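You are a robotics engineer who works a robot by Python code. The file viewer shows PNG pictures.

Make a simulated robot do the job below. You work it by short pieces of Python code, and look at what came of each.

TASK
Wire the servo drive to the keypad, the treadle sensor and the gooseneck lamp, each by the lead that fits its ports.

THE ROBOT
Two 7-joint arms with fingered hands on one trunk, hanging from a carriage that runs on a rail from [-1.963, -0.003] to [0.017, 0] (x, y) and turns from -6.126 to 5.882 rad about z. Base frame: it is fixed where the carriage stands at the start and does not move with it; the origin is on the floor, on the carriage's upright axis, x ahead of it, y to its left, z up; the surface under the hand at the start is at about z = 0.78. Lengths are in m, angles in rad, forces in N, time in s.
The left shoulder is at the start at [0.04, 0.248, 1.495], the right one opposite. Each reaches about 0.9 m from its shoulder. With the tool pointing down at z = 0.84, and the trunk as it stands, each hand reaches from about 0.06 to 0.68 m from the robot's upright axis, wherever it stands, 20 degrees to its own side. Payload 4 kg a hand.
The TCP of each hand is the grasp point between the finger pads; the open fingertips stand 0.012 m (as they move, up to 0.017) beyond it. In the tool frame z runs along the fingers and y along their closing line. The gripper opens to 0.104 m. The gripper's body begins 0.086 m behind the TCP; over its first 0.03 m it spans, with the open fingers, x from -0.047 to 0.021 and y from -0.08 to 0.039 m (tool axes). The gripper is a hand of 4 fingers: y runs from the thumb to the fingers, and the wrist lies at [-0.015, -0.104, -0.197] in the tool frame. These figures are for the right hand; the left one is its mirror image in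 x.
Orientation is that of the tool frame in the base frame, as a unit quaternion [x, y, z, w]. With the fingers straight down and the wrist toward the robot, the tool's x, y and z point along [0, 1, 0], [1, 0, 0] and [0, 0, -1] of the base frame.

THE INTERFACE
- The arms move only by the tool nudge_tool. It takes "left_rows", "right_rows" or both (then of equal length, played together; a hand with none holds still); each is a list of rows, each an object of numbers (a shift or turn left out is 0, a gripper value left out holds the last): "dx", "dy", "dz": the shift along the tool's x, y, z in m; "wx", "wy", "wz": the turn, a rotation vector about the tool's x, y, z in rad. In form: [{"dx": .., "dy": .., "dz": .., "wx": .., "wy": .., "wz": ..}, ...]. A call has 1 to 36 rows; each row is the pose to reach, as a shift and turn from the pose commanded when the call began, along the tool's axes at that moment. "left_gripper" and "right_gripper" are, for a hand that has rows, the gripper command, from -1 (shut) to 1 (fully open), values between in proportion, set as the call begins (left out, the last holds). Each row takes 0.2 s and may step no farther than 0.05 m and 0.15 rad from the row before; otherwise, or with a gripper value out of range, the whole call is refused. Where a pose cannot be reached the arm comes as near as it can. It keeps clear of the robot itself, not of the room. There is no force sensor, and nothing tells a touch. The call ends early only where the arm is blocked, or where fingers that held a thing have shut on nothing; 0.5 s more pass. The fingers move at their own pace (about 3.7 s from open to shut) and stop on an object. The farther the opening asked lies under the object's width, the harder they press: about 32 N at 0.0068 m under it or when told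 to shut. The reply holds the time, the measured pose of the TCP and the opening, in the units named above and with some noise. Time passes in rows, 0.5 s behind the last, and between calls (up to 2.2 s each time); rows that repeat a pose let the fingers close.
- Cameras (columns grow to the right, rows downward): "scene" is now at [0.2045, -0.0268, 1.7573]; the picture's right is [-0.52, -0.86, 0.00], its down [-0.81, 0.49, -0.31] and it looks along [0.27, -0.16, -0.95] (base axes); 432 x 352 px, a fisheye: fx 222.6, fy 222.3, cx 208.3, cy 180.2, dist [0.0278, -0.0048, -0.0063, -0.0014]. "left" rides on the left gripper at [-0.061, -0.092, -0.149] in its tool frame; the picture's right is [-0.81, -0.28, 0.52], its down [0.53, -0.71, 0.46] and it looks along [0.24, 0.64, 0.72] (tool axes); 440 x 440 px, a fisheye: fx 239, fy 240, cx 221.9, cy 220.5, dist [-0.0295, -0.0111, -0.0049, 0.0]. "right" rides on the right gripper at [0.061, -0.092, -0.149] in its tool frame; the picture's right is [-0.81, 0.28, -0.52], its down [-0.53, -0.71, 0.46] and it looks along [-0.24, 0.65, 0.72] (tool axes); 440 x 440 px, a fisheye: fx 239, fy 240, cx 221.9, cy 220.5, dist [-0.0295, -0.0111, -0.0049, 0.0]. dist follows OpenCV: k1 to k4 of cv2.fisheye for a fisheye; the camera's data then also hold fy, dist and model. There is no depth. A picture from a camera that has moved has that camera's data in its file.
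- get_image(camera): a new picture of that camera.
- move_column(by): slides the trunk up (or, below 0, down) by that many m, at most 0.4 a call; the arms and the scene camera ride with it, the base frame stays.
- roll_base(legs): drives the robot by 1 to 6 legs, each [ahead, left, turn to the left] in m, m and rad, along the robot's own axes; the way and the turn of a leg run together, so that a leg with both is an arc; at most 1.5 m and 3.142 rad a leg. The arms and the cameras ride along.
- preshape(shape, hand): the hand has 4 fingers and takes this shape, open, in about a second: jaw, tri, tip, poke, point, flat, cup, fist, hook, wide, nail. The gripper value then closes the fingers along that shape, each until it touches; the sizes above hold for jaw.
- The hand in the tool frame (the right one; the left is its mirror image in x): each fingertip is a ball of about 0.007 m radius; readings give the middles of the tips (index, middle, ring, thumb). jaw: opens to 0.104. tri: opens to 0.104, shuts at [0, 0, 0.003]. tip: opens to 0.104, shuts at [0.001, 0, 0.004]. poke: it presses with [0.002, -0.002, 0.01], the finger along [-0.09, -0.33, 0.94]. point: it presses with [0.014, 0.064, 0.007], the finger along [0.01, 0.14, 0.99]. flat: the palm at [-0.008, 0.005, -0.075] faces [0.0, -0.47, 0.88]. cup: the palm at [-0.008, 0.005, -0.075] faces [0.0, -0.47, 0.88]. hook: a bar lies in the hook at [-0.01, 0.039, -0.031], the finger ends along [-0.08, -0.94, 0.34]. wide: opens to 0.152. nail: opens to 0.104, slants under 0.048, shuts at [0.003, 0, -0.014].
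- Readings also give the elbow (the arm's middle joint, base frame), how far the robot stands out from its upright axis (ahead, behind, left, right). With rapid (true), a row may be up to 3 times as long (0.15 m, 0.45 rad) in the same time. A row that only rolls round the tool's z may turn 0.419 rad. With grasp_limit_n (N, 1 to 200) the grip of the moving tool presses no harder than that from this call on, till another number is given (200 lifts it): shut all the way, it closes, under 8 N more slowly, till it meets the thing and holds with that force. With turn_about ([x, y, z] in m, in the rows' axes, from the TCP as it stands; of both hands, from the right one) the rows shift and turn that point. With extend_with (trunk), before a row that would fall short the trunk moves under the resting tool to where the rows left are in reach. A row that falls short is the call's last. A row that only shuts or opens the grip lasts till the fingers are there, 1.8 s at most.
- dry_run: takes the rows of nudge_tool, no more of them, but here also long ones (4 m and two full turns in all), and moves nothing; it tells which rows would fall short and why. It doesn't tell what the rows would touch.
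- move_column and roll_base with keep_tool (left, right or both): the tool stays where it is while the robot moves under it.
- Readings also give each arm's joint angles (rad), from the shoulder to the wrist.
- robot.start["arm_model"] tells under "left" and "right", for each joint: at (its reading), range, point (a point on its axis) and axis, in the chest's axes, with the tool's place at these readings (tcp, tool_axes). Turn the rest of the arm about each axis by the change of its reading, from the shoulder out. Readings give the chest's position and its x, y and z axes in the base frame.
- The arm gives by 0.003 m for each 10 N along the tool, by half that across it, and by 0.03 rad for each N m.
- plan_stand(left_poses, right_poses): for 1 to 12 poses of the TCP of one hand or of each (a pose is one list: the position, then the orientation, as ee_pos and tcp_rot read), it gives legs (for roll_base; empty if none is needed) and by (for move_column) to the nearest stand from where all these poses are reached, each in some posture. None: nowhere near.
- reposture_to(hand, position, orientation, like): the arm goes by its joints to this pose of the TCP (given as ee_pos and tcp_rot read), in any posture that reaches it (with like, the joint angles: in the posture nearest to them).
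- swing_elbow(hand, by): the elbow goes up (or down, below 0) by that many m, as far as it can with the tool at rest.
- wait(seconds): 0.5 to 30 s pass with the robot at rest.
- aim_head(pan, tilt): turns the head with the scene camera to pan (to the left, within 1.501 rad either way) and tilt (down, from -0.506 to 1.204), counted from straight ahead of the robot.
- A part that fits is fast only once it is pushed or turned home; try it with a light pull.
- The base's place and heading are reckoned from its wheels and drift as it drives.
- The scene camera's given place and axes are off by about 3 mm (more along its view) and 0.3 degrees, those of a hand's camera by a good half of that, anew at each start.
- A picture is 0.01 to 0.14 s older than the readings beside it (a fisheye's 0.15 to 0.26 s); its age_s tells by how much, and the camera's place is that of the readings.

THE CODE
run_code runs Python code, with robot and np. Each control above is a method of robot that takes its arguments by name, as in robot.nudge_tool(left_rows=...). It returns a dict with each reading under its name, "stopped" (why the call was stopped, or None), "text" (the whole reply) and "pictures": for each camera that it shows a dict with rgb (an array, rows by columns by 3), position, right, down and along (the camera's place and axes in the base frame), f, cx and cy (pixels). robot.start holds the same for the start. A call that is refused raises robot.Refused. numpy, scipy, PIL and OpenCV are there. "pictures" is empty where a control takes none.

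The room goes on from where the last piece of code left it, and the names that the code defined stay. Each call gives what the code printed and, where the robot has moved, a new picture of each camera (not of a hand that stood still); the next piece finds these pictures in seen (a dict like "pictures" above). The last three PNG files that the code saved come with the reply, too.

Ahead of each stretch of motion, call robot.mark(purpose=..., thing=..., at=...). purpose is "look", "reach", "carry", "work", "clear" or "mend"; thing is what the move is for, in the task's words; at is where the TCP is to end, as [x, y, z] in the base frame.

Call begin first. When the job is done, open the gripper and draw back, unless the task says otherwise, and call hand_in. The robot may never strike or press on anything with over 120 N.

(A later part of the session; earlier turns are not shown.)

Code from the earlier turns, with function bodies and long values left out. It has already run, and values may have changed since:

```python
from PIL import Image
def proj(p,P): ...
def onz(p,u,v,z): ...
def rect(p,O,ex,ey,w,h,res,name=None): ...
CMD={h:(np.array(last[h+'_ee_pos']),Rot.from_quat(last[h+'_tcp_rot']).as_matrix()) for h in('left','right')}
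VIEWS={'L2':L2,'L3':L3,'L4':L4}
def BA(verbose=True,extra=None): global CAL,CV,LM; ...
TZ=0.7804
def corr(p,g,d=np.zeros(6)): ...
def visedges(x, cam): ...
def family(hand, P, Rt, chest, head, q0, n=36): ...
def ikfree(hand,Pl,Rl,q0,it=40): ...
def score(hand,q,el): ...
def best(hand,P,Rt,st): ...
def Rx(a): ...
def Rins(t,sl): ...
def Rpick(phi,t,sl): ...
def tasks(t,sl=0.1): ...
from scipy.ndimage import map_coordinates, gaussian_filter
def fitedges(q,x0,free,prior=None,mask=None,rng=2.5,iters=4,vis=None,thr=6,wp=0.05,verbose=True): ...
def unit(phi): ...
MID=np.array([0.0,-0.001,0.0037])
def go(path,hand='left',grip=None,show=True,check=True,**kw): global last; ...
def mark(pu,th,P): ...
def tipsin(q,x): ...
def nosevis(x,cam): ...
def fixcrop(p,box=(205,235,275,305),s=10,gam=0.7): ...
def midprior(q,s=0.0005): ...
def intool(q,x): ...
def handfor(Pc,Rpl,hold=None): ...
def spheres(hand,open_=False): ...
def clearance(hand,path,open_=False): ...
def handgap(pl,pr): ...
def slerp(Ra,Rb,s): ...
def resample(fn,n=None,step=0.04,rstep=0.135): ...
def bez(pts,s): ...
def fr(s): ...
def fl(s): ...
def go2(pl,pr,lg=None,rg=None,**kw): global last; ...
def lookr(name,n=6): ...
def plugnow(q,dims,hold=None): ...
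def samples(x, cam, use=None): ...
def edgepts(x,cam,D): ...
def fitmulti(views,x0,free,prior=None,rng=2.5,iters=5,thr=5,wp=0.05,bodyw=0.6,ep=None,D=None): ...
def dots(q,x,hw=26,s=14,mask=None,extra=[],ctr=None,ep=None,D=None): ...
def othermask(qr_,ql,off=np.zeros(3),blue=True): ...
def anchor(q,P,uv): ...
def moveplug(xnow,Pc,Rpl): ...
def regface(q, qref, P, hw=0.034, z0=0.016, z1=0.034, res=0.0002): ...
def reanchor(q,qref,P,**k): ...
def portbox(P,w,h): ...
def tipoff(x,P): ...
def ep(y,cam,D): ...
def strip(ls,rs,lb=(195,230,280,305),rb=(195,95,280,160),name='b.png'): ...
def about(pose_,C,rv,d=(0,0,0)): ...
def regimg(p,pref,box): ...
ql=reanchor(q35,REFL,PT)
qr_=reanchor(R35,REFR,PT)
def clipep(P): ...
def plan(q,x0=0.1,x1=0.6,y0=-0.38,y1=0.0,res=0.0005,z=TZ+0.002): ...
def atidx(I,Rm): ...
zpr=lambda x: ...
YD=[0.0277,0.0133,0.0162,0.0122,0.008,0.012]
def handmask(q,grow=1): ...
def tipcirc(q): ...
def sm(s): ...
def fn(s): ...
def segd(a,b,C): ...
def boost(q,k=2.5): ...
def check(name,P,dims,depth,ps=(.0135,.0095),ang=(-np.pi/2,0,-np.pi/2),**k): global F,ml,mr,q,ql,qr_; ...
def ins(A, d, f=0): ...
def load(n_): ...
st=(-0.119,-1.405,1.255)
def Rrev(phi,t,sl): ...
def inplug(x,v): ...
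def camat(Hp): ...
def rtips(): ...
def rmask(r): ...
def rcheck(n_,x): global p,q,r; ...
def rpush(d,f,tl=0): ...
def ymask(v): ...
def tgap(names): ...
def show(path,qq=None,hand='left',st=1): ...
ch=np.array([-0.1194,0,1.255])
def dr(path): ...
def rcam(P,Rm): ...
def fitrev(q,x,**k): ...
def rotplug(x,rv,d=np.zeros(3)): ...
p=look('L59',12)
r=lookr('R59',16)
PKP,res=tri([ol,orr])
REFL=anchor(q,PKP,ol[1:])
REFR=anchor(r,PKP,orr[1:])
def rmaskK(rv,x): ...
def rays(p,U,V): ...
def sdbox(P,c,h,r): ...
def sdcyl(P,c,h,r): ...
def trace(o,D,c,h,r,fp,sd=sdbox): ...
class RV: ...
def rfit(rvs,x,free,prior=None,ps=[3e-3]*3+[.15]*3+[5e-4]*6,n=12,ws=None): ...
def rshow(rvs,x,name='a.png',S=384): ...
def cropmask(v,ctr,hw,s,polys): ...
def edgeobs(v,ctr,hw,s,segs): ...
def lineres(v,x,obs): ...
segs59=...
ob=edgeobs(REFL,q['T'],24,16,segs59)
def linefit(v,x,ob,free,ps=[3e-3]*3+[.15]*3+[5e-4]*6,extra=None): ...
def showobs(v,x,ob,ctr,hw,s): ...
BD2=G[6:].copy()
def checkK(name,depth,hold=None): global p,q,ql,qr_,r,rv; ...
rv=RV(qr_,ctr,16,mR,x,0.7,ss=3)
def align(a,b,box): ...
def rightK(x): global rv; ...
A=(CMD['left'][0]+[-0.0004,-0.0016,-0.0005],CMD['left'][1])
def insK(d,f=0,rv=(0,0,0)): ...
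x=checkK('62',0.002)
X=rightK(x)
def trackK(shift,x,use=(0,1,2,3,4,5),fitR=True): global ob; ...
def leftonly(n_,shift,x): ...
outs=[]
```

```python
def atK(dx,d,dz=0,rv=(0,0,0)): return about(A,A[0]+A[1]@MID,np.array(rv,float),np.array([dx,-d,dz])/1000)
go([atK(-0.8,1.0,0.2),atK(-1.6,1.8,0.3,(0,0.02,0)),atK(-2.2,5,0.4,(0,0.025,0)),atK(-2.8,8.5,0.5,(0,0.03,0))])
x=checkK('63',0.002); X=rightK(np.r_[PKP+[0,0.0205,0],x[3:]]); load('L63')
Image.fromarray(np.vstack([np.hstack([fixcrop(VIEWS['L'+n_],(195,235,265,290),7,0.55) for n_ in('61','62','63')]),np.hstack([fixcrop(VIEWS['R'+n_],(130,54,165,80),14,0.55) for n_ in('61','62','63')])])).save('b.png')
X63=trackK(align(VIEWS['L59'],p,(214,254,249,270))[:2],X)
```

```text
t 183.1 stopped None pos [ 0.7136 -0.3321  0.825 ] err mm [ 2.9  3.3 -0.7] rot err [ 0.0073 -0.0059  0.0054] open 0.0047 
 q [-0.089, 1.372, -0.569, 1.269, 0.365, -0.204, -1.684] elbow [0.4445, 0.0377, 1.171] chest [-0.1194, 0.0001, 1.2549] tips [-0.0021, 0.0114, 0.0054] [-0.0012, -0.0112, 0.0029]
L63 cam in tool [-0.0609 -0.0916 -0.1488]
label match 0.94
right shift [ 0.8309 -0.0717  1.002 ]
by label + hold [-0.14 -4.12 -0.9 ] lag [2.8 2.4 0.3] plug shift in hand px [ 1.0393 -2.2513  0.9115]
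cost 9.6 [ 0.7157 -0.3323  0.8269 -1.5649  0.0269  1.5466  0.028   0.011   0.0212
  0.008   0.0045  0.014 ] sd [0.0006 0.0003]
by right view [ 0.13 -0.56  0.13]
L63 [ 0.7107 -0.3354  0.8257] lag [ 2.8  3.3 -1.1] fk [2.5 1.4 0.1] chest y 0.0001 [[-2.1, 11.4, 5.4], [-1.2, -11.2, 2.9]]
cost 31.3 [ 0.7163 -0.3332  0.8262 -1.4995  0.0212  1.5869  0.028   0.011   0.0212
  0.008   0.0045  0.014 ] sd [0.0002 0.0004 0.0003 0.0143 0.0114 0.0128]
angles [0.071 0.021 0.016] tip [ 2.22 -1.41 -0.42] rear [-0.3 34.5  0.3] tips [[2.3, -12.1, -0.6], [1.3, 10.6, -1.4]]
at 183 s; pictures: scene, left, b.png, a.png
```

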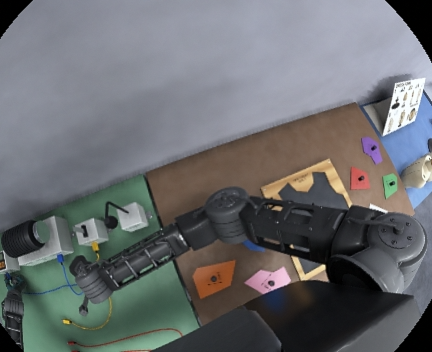

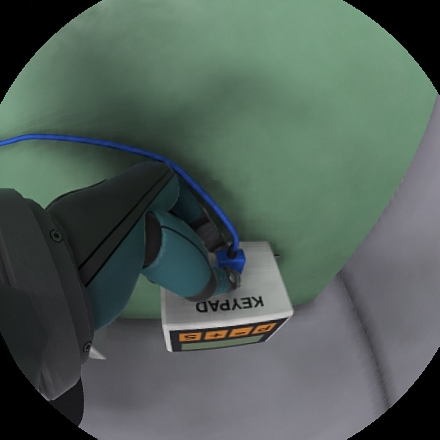

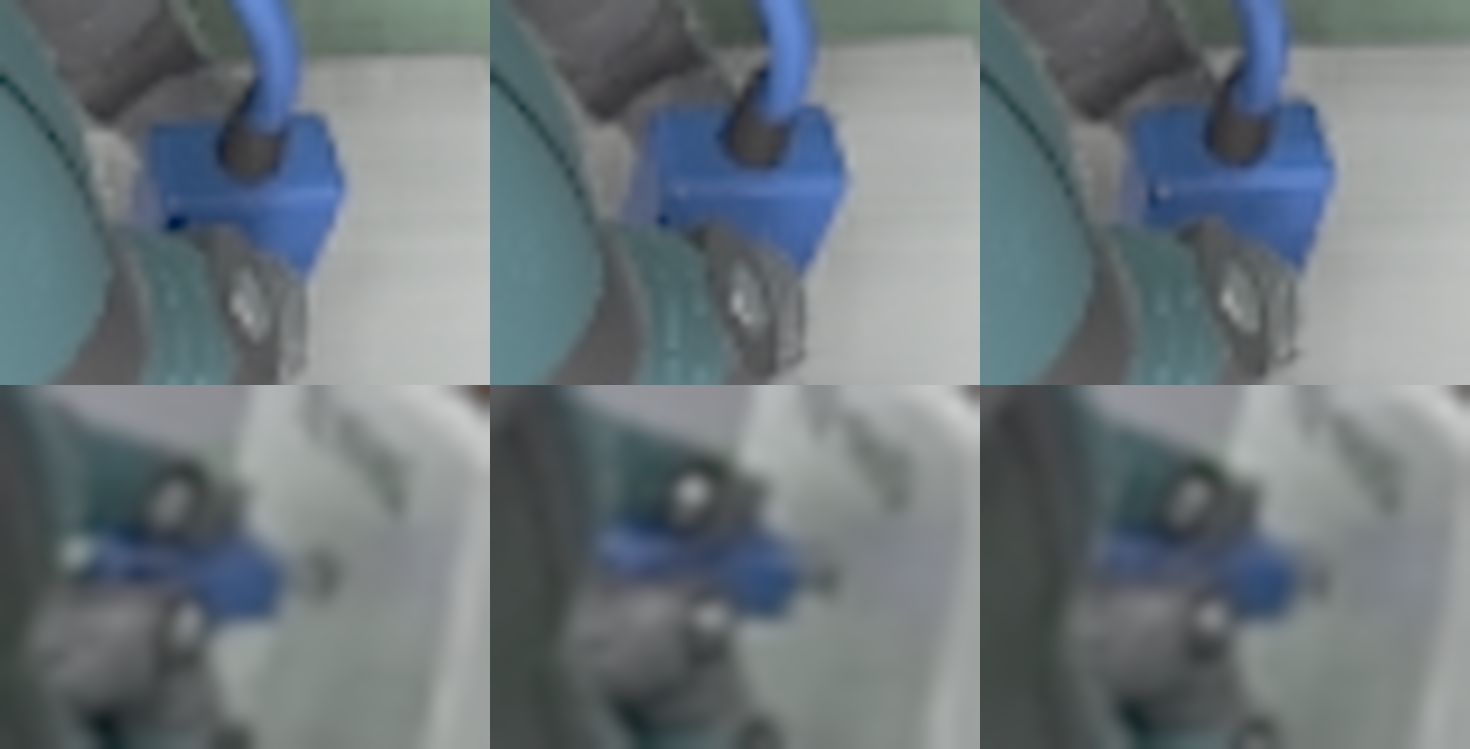

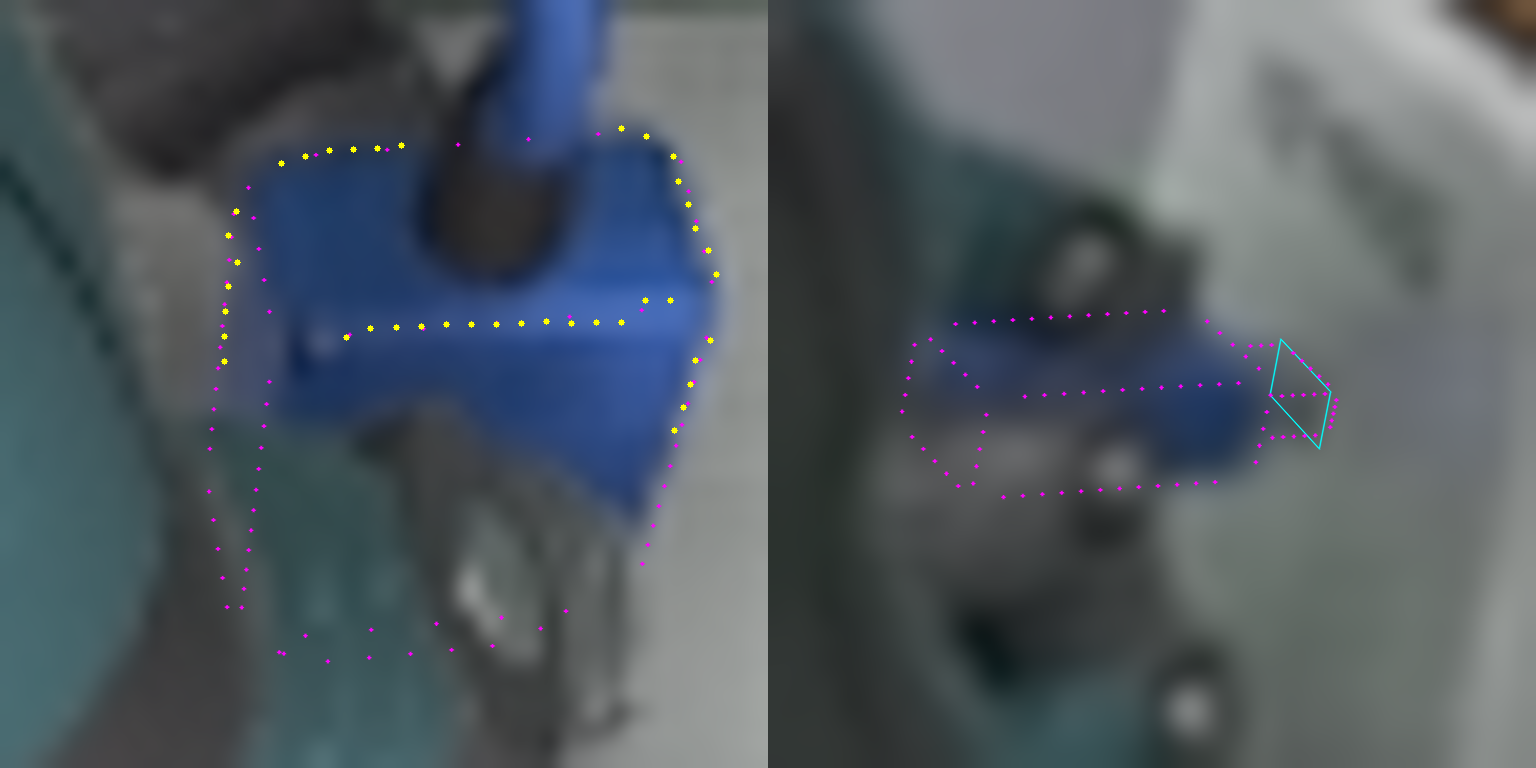

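```python
go([atK(-2.8,10.5,0.8,(0.008,0.03,0)),atK(-3.0,12.5,1.2,(0.015,0.03,0))],grip=-1,grasp_limit_n=13)
x=checkK('64',0.003); X=rightK(np.r_[PKP+[0,0.0195,0],x[3:]]); load('L64')
def stripK(ns): Image.fromarray(np.vstack([np.hstack([fixcrop(VIEWS['L'+n_],(195,235,265,290),7,0.55) for n_ in ns]),np.hstack([fixcrop(VIEWS['R'+n_],(130,54,165,80),14,0.55) for n_ in ns])])).save('b.png')
stripK(('62','63','64'))
X64=trackK(align(VIEWS['L63'],p,(214,252,250,268))[:2]+[1.0,-2.2],X)
```

```text
t 184.0 stopped None pos [ 0.7132 -0.3332  0.8255] err mm [ 2.7  6.2 -1. ] rot err [ 0.0121 -0.006   0.0062] open 0.0046 
 q [-0.024, 1.379, -0.635, 1.267, 0.429, -0.222, -1.74] elbow [0.4467, 0.0328, 1.1728] chest [-0.1192, 0.0012, 1.2558] tips [-0.0005, 0.0106, 0.0043] [-0.0001, -0.0099, 0.0029]
L64 cam in tool [-0.0602 -0.0914 -0.1489]
label match 0.918
right shift [ 1.5943 -0.2318  1.026 ]
by label + hold [ 0.62 -4.94 -1.13] lag [ 3.7  5.6 -0.2] plug shift in hand px [-0.2364 -2.7232  0.8809]
cost 8.1 [ 0.7157 -0.3334  0.8269 -1.5604  0.0447  1.5495  0.028   0.011   0.0212
  0.008   0.0045  0.014 ] sd [0.001  0.0005]
by right view [ 0.23 -1.67 -0.19]
L64 [ 0.7105 -0.3394  0.8265] lag [ 2.8  5.9 -1.2] fk [ 3.   2.7 -0.3] chest y 0.0012 [[-0.5, 10.6, 4.3], [-0.1, -9.9, 2.9]]
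cost 26.0 [ 0.7159 -0.3343  0.8261 -1.5419  0.0086  1.5413  0.028   0.011   0.0212
  0.008   0.0045  0.014 ] sd [0.0002 0.0005 0.0004 0.0172 0.013  0.0149]
angles [ 0.029  0.009 -0.029] tip [ 0.9  -2.6  -0.28] rear [-0.1 33.4  0. ] tips [[1.9, -10.8, -0.5], [2.0, 9.8, -1.0]]
at 184 s; pictures: scene, left, b.png, a.png
```

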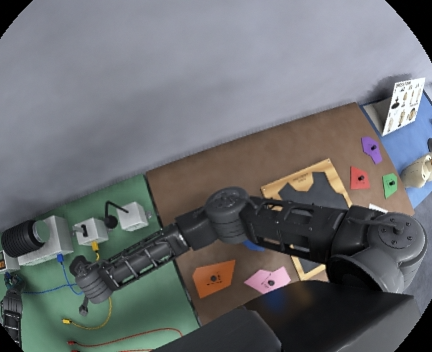

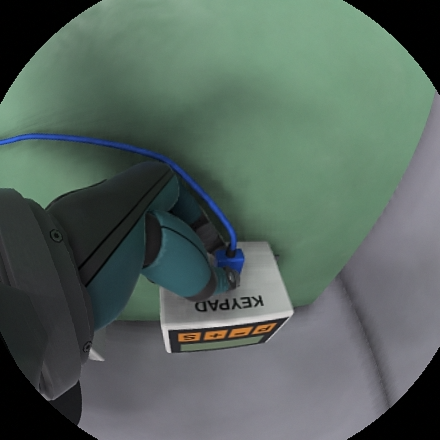

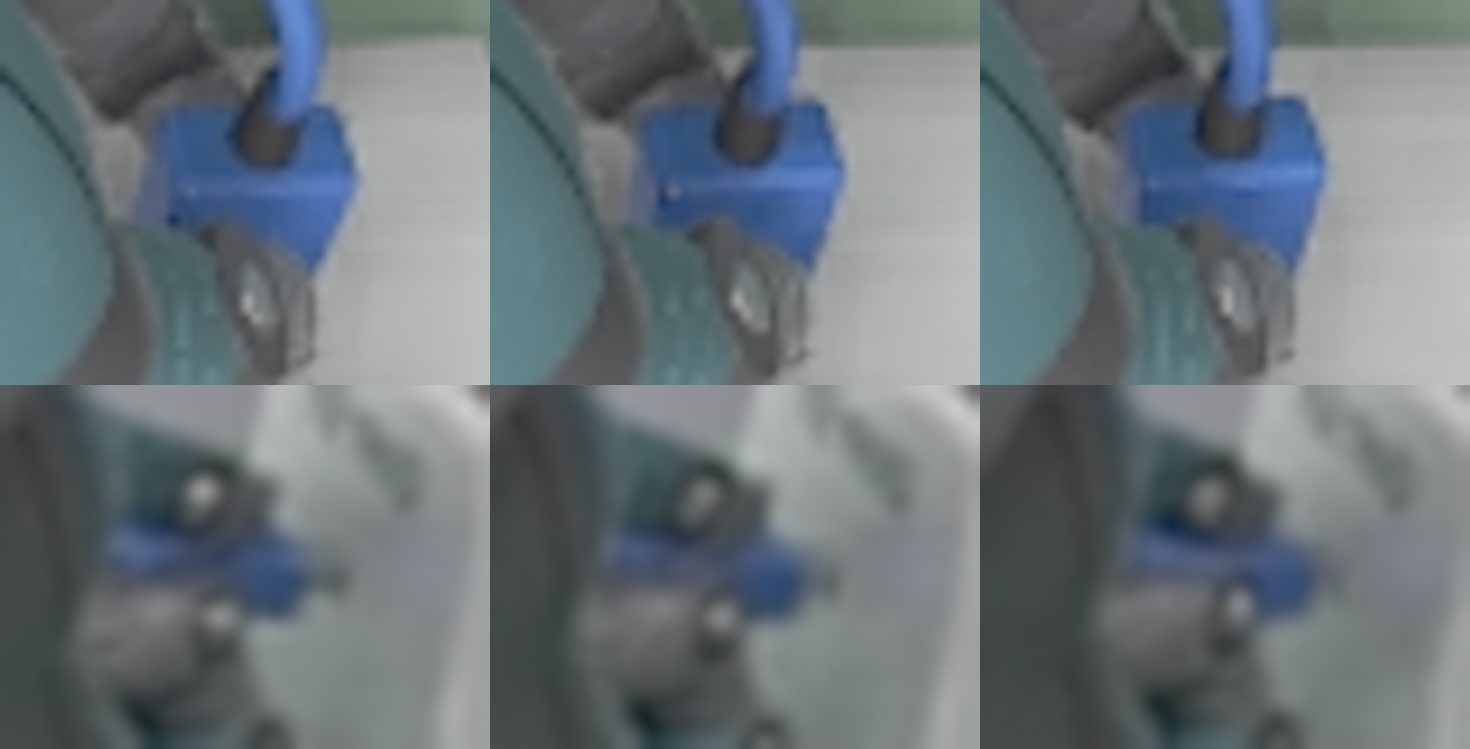

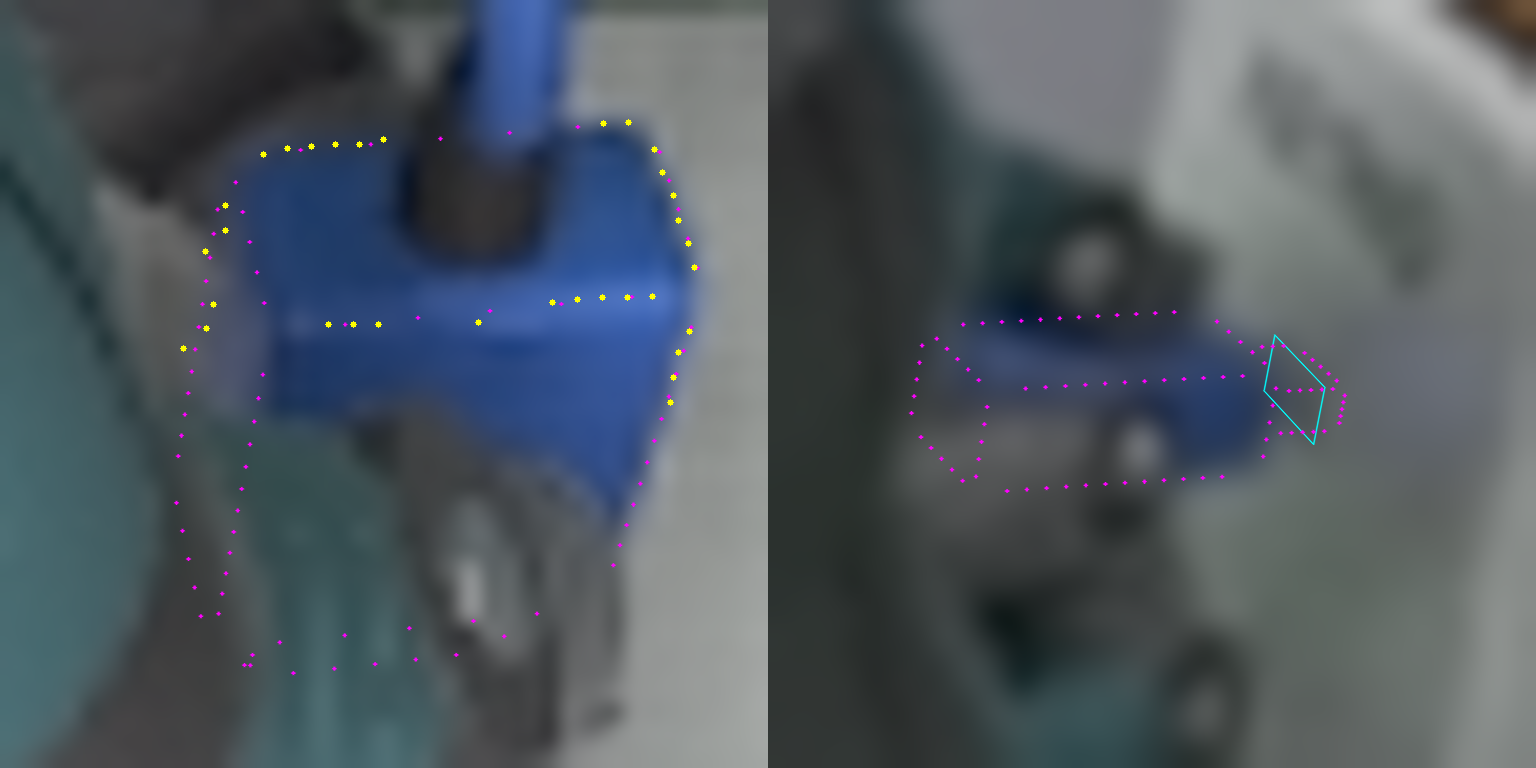

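```python
path=[atK(-3.2,16,1.5,(0.02,0.03,-0.04)),atK(-3.3,19,1.8,(0.025,0.03,-0.11)),atK(-3.7,21.5,2.0,(0.03,0.03,-0.05)),atK(-3.9,23.5,2.0,(0.03,0.03,0.02))]
mark('work','keypad lead (blue), second plug, into the keypad',path[-1][0])
go(path,grip=-1,grasp_limit_n=21)
x=checkK('65',0.008); X=rightK(np.r_[PKP+[0,0.0155,0],-np.pi/2,0,np.pi/2,x[6:]]); load('L65')
stripK(('63','64','65'))
X65=trackK(align(VIEWS['L64'],p,(213,252,249,268))[:2]+[-0.2,-2.7],X)
```

```text
t 185.2 stopped None pos [ 0.7145 -0.3403  0.8249] err mm [ 5.  10.1 -2.4] rot err [ 0.0157 -0.0008  0.0051] open 0.0052 
 q [0.089, 1.375, -0.735, 1.26, 0.522, -0.262, -1.819] elbow [0.4481, 0.0245, 1.1754] chest [-0.1189, 0.0019, 1.2568] tips [-0.001, 0.0109, 0.0043] [-0.0018, -0.0103, 0.0027]
L65 cam in tool [-0.0611 -0.0919 -0.1502]
label match 0.81
right shift [ 2.2623 -0.3043  1.0267]
by label + hold [  0.06 -12.16  -0.84] lag [ 3.7  9.3 -0.3] plug shift in hand px [ 1.3731 -5.6705  0.8949]
cost 16.8 [ 0.7157 -0.3359  0.8273 -1.5708  0.      1.5708  0.028   0.011   0.0212
  0.008   0.0045  0.014 ] sd [0.0006 0.0005]
by right view [ 0.   -4.15  1.17]
L65 [ 0.7095 -0.3504  0.8273] lag [ 4.4 10.9 -2.3] fk [ 3.1  6.5 -1.7] chest y 0.0019 [[-1.0, 10.9, 4.3], [-1.8, -10.3, 2.7]]
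cost 39.8 [ 0.7165 -0.3409  0.8248 -1.5239  0.0325  1.5631  0.028   0.011   0.0212
  0.008   0.0045  0.014 ] sd [0.0002 0.0005 0.0004 0.0183 0.0167 0.0158]
angles [ 0.047  0.032 -0.008] tip [ 1.88 -9.08 -2.1 ] rear [ 0.2 26.9 -0.9] tips [[2.2, -9.0, 1.1], [1.3, 12.1, -0.9]]
at 185 s; pictures: scene, left, b.png, a.png
```

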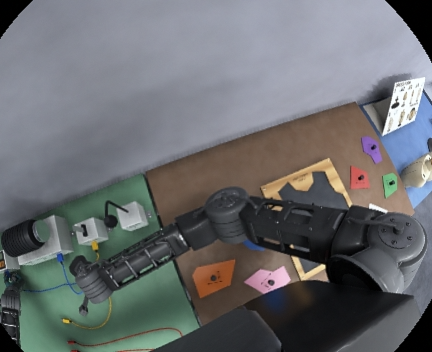

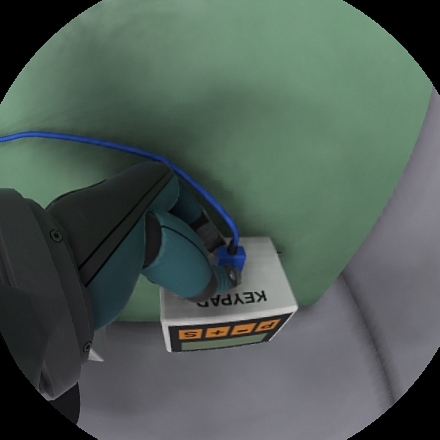

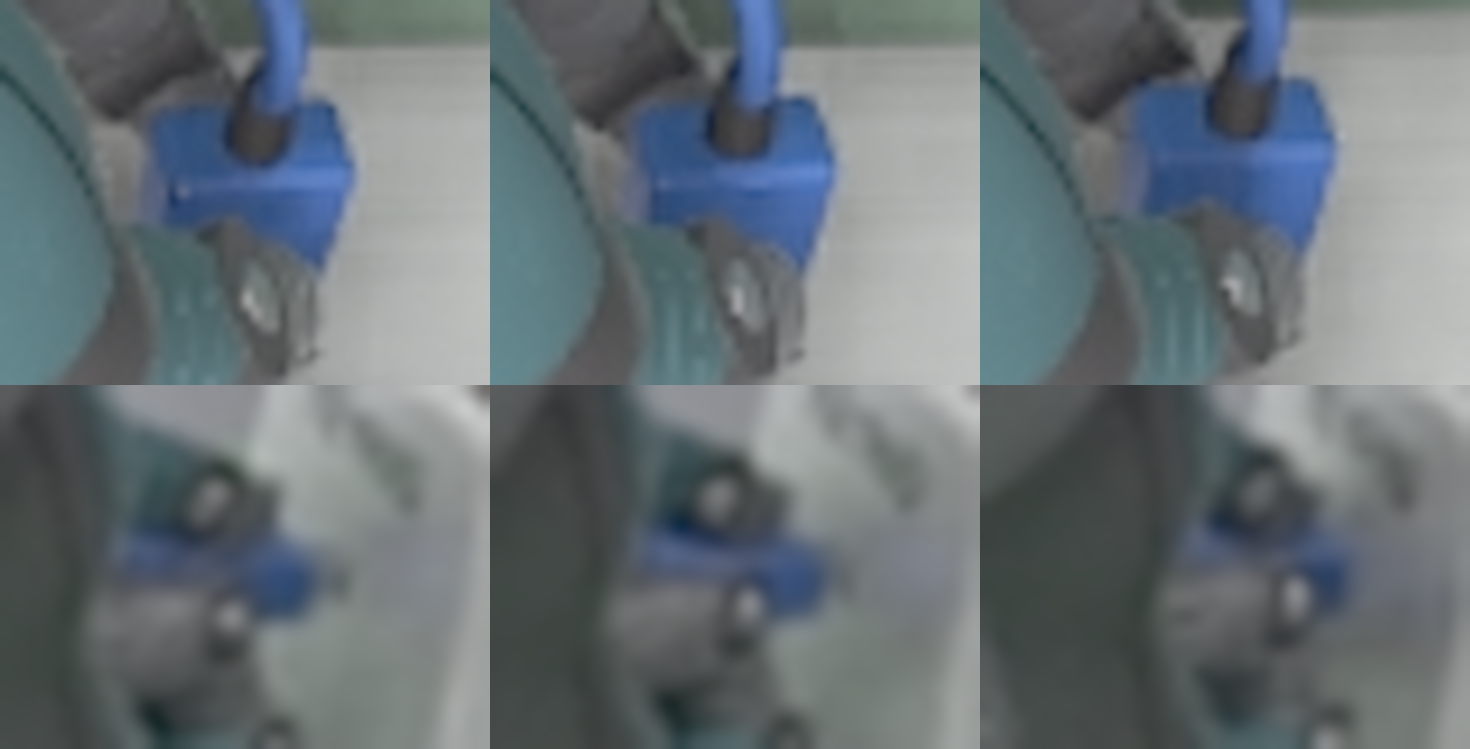

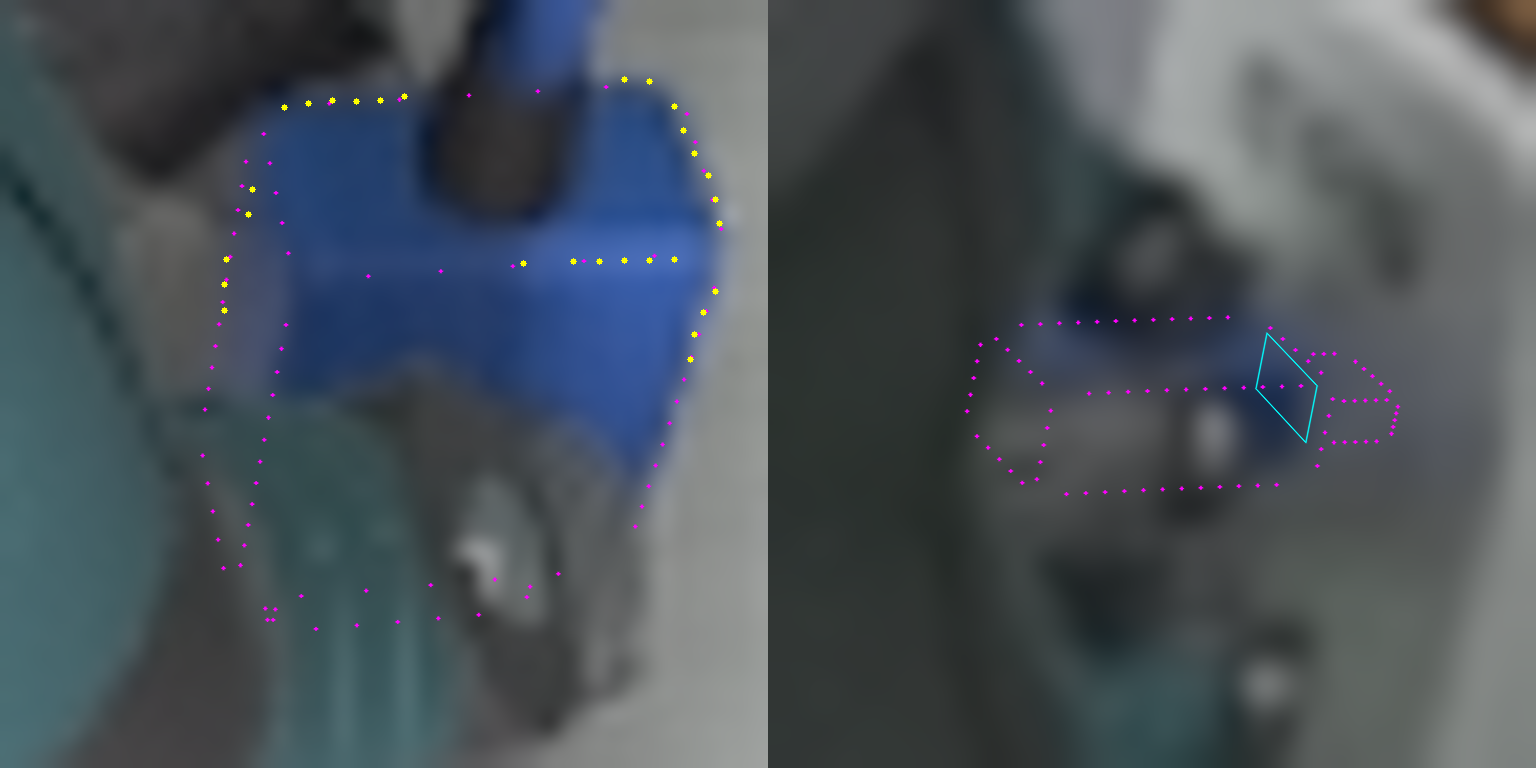

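```python
def profK(ns,name='a.png'):
    ims=[]
    for n_ in ns:
        v=VIEWS['R'+n_]; sh=align(VIEWS['R59'],v,(164,40,215,100)); v=anchor(v,PKP,proj(REFR,PKP)+sh[:2])
        U,V=np.meshgrid(np.arange(0.04,-0.012,-0.0001),np.arange(0.016,-0.012,-0.0001))
        m=proj(v,PKP+np.stack([U*0-0.0102,U,V],-1)); im=np.stack([map_coordinates(np.asarray(v['rgb'],float)[...,k],[m[...,1],m[...,0]],order=3) for k in range(3)],-1)*sh[2]
        band=im[135:175].mean(0); c=band[:,0]; i0=300+np.argmin(c[300:420]); hi=c[min(i0+70,519)]
        b=band[:,2]-band[:,0]; j0=250+np.argmax(b[250:420]); lo=b[min(j0+80,519)]
        print(n_,sh.round(2),'front edge by red',U[0,i0+np.argmax(c[i0:]>(c[i0]+hi)/2)].round(4),'by blue',U[0,j0+np.argmax(b[j0:]<(b[j0]+lo)/2)].round(4))
        L=im.mean(2,keepdims=True); im=(np.clip((L+(im-L)*1.6)/200,0,1)**.6*255).astype(np.uint8); im[::6,400]=[255,0,0]; im[160,::8]=[255,255,0]; ims.append(im)
    while len(ims)%3: ims.append(ims[0]*0)
    Image.fromarray(np.vstack([np.hstack(ims[i:i+3]) for i in range(0,len(ims),3)])).save(name)
profK(['60','61','62','63','64','65'])
```

```text
60 [ 0.02 -0.01  0.99] front edge by red 0.0006 by blue 0.0119
61 [-0.14  0.05  1.02] front edge by red 0.0098 by blue 0.0107
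62 [ 0.64 -0.21  0.99] front edge by red 0.0082 by blue 0.0085
63 [ 0.84 -0.08  1.  ] front edge by red 0.0074 by blue 0.0076
64 [ 1.64 -0.25  1.02] front edge by red 0.006 by blue 0.0063
65 [ 2.29 -0.34  1.02] front edge by red 0.0015 by blue 0.0008
at 185 s; pictures: a.png
```

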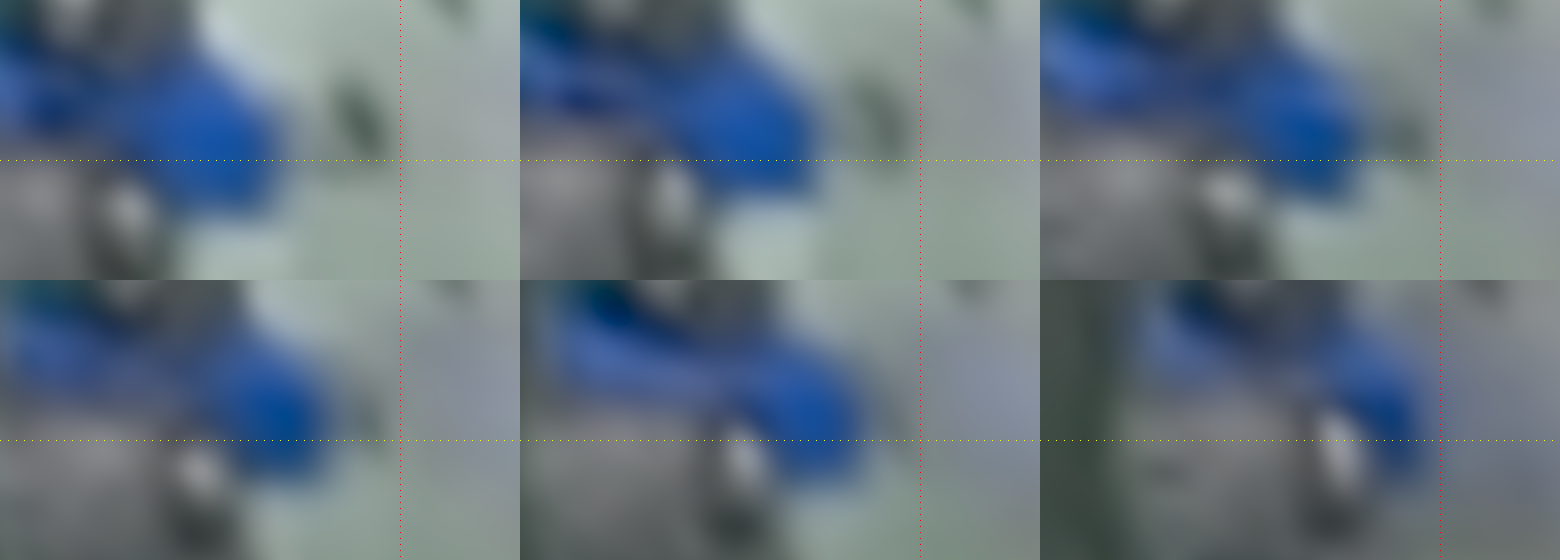

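```python
UK=atK(-0.6,10.5,0.6,(0.0,0.03,0))
path=[atK(-4.1,25.5,2.2,(0.03,0.03,-0.06)),atK(-4.3,26.5,2.2,(0.03,0.03,0.0)),atK(-2.6,18,1.4,(0.015,0.03,0)),UK,atK(0,6.5,0.4,(0,0.03,0))]
mark('work','keypad lead (blue), second plug: seat and light pull',path[-1][0])
go(path)
x=checkK('66',0.008); load('L66')
stripK(('64','65','66')); profK(['64','65','66'])
```

```text
t 186.5 stopped None pos [ 0.7136 -0.3386  0.8258] err mm [ 0.1 -5.2  0.2] rot err [ 0.0068 -0.0026 -0.0066] open 0.0043 
 q [-0.023, 1.382, -0.646, 1.257, 0.403, -0.185, -1.705] elbow [0.4467, 0.0314, 1.1771] chest [-0.1183, -0.0, 1.2552] tips [-0.0008, 0.0115, 0.0054] [-0.0005, -0.0083, 0.0023]
L66 cam in tool [-0.0619 -0.0915 -0.1489]
label match 0.858
right shift [-0.0988 -0.0691  1.0504]
by label + hold [  0.25 -10.6    0.62] lag [ 0.7 -6.   1.9] plug shift in hand px [ 0.5168 -3.5025  0.9109]
L66 [ 0.7135 -0.3334  0.8256] lag [ 0.5 -4.7 -0.2] fk [ 0.3 -3.4  0.5] chest y -0.0 [[-0.8, 11.5, 5.4], [-0.5, -8.3, 2.3]]
64 [ 1.64 -0.25  1.02] front edge by red 0.006 by blue 0.0063
65 [ 2.29 -0.34  1.02] front edge by red 0.0015 by blue 0.0008
66 [-0.14 -0.08  1.05] front edge by red 0.001 by blue 0.0008
at 187 s; pictures: scene, right, left, b.png, a.png
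```

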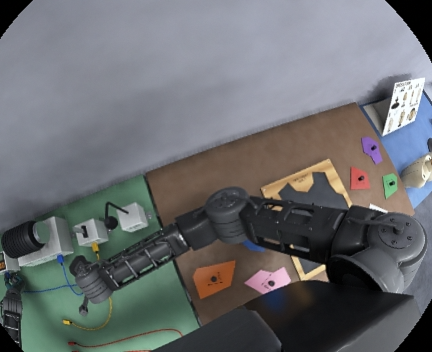

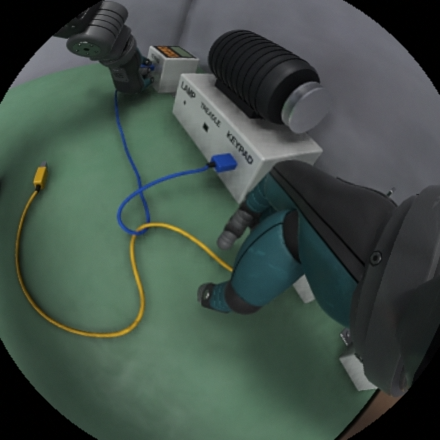

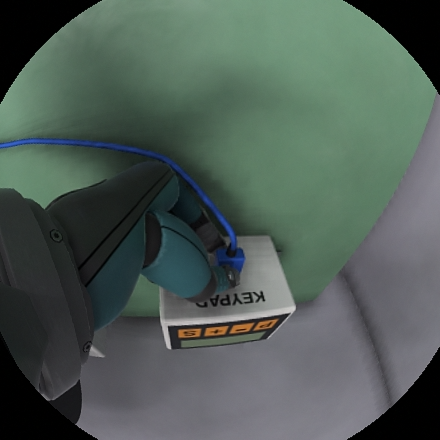

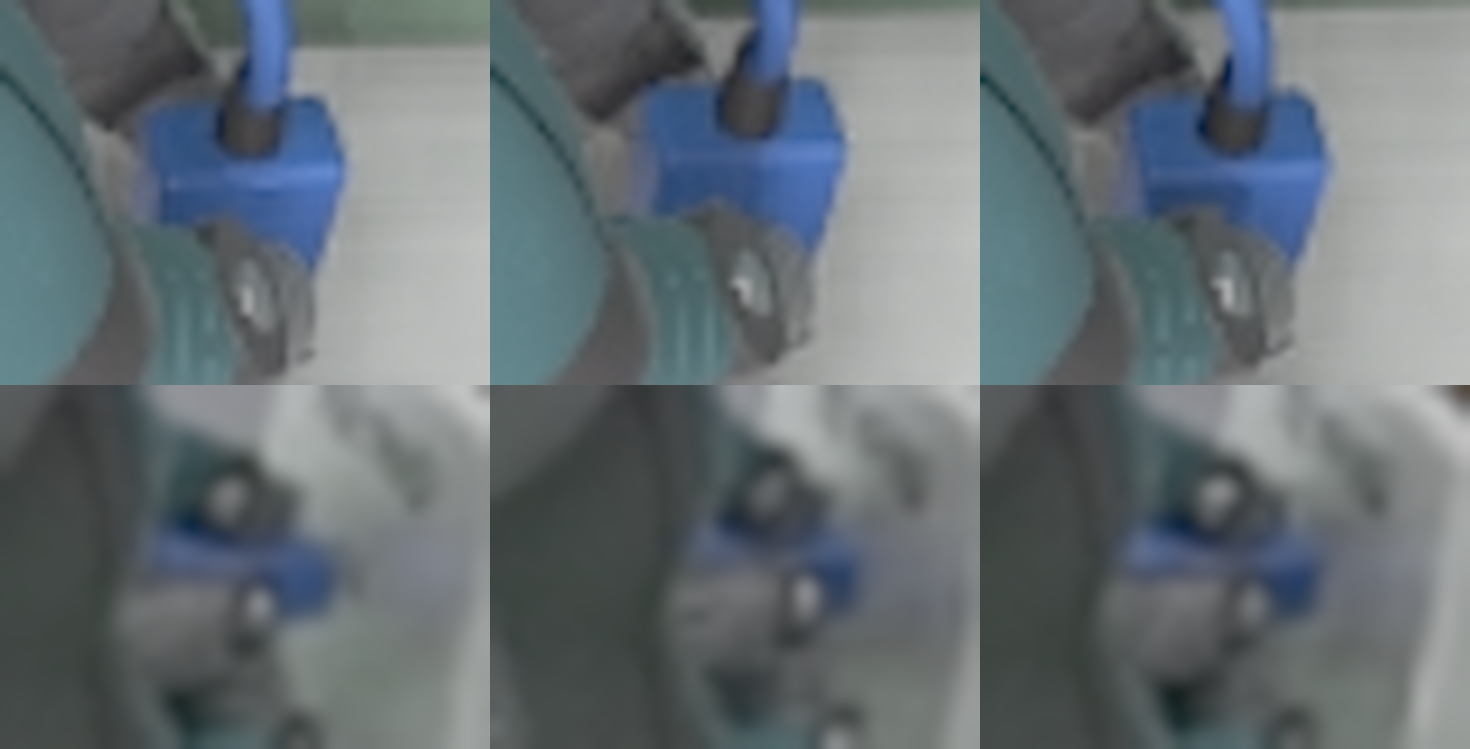

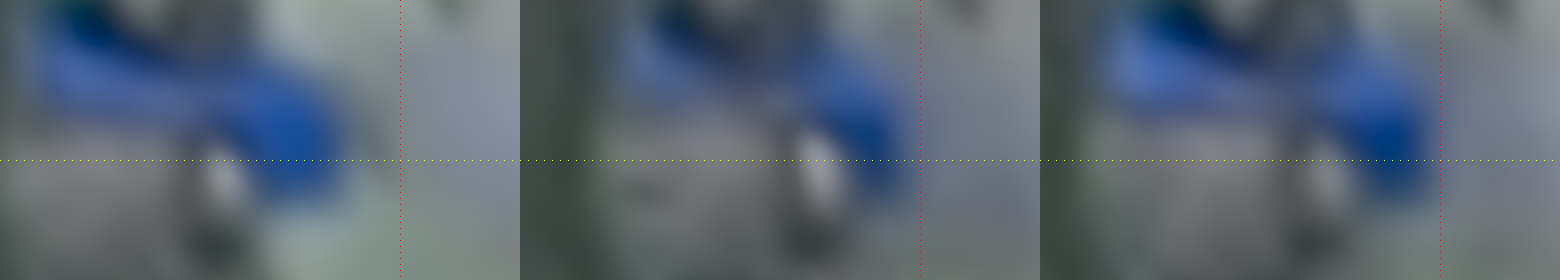

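```python
q57=corr(VIEWS['L57'],CAL); c=onz(q57,322,66,TZ+0.008); print(c)
Ya=fitmulti([(q57,None)],np.r_[c,0.12,0,0,YD],[0,1,3],rng=5,iters=8)
Ya=fitmulti([(q57,None)],Ya,[0,1,2,3,4,5],rng=2.5,iters=6,wp=0.5)
c=onz(r,40,177,TZ+0.0095); print(c)
Yb=fitmulti([(r,None)],np.r_[c,0.12,0,0,YD],[0,1,3],rng=3,iters=8)
Image.fromarray(np.hstack([dots(q57,Ya,hw=56,s=6,ctr=Ya[:3]),dots(r,Yb,hw=24,s=14,ctr=Yb[:3])])).save('a.png')
Image.fromarray(plan(r,0.1,0.8,-0.4,0.05,0.0007)).save('b.png')
for t in(0.75,0.85,0.95):
    Rg=Rpick(Yb[3],t,0.1); Pg=np.r_[Yb[:2],TZ+0.0095]-Rg@MID
    print(t,clearance('left',[(Pg,Rg)]),best('left',Pg,Rg,st))
for qq,el in family('left',Pg,Rpick(Yb[3],0.85,0.1),ch,-1.405,[0,0.3,0,1.5,-0.3,-1.2,1.0],n=14): print(qq.round(2),el.round(2))
```

```text
[ 0.4773 -0.1137  0.7884]
n [67] cost 27.7 [ 0.4765 -0.1129  0.7884  0.0677  0.      0.      0.0277  0.0133  0.0162
  0.0122  0.008   0.012 ] sd [0.0001 0.     0.0033]
n [80] cost 41.2 [ 0.4757 -0.1121  0.7901  0.0637 -0.03   -0.0603  0.0277  0.0133  0.0162
  0.0122  0.008   0.012 ] sd [0.0001 0.0001 0.0003 0.0052 0.0107 0.0063]
[ 0.4798 -0.1156  0.7899]
n [73] cost 17.6 [ 0.4774 -0.1162  0.7899 -0.2683  0.      0.      0.0277  0.0133  0.0162
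  0.0122  0.008   0.012 ] sd [0.0003 0.0001 0.0091]
0.75 {'table': 0.002} (np.float64(0.25274846038036336), array([-0.4383,  0.0861,  0.3404,  1.9559, -0.775 , -1.7544,  2.6361]), array([0.1519, 0.1169, 0.9508]))
0.85 {'table': 0.002} (np.float64(0.2625537476898021), array([-0.4546,  0.0721,  0.3139,  1.9346, -0.8523, -1.7105,  2.7394]), array([0.1459, 0.1209, 0.9521]))
0.95 {'table': 0.002} (np.float64(0.1921903508634733), array([-0.4432, -0.0078,  0.3349,  1.904 , -0.9875, -1.6189,  2.8082]), array([0.1214, 0.1142, 0.9494]))
[-0.34 -0.19  0.5   1.93 -1.06 -1.49  2.59] [0.07 0.07 0.94]
[-0.38 -0.13  0.45  1.93 -1.01 -1.55  2.62] [0.09 0.09 0.94]
[-0.4  -0.06  0.4   1.93 -0.96 -1.61  2.66] [0.11 0.1  0.95]
[-0.43  0.01  0.36  1.93 -0.91 -1.66  2.7 ] [0.13 0.11 0.95]
[-0.45  0.07  0.31  1.93 -0.85 -1.71  2.74] [0.15 0.12 0.95]
[-0.47  0.14  0.27  1.93 -0.79 -1.76  2.79] [0.17 0.13 0.96]
[-0.49  0.21  0.23  1.93 -0.73 -1.8   2.83] [0.18 0.14 0.96]
[-0.51  0.27  0.19  1.93 -0.67 -1.84  2.88] [0.2  0.14 0.97]
[-0.52  0.34  0.16  1.93 -0.61 -1.88  2.94] [0.22 0.14 0.98]
[-0.53  0.41  0.12  1.93 -0.54 -1.92  2.99] [0.24 0.15 0.98]
[-0.54  0.47  0.08  1.93 -0.48 -1.95  3.05] [0.26 0.15 0.99]
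[-0.54  0.54  0.04  1.93 -0.41 -1.97  3.11] [0.28 0.14 1.  ]
[-0.54  0.6   0.01  1.93 -0.34 -1.99  3.17] [0.29 0.14 1.01]
[-0.54  0.66 -0.03  1.93 -0.27 -2.01  3.23] [0.31 0.14 1.02]
[-0.34 -0.19  0.5   1.93 -1.06 -1.49  2.59] [0.07 0.07 0.94]
[-0.31 -0.25  0.55  1.93 -1.11 -1.43  2.56] [0.06 0.06 0.94]
[-0.27 -0.31  0.6   1.93 -1.15 -1.37  2.53] [0.04 0.05 0.95]
[-0.22 -0.37  0.66  1.93 -1.2  -1.31  2.5 ] [0.03 0.03 0.95]
[-0.18 -0.42  0.72  1.93 -1.24 -1.25  2.48] [0.02 0.01 0.95]
[-0.13 -0.47  0.78  1.93 -1.28 -1.2   2.46] [ 0.   -0.    0.96]
[-0.07 -0.51  0.85  1.93 -1.32 -1.14  2.44] [-0.01 -0.02  0.96]
[-0.02 -0.55  0.92  1.93 -1.36 -1.08  2.43] [-0.01 -0.04  0.97]
[ 0.04 -0.59  0.99  1.93 -1.4  -1.02  2.41] [-0.02 -0.05  0.97]
[ 0.11 -0.62  1.06  1.93 -1.43 -0.97  2.4 ] [-0.02 -0.07  0.98]
[ 0.17 -0.65  1.13  1.93 -1.47 -0.92  2.4 ] [-0.03 -0.09  0.99]
[ 0.24 -0.67  1.21  1.93 -1.51 -0.86  2.39] [-0.03 -0.1   0.99]
[ 0.3  -0.69  1.28  1.93 -1.54 -0.81  2.39] [-0.03 -0.12  1.  ]
[ 0.37 -0.7   1.36  1.93 -1.58 -0.76  2.39] [-0.03 -0.13  1.01]
at 187 s; pictures: a.png, b.png
```

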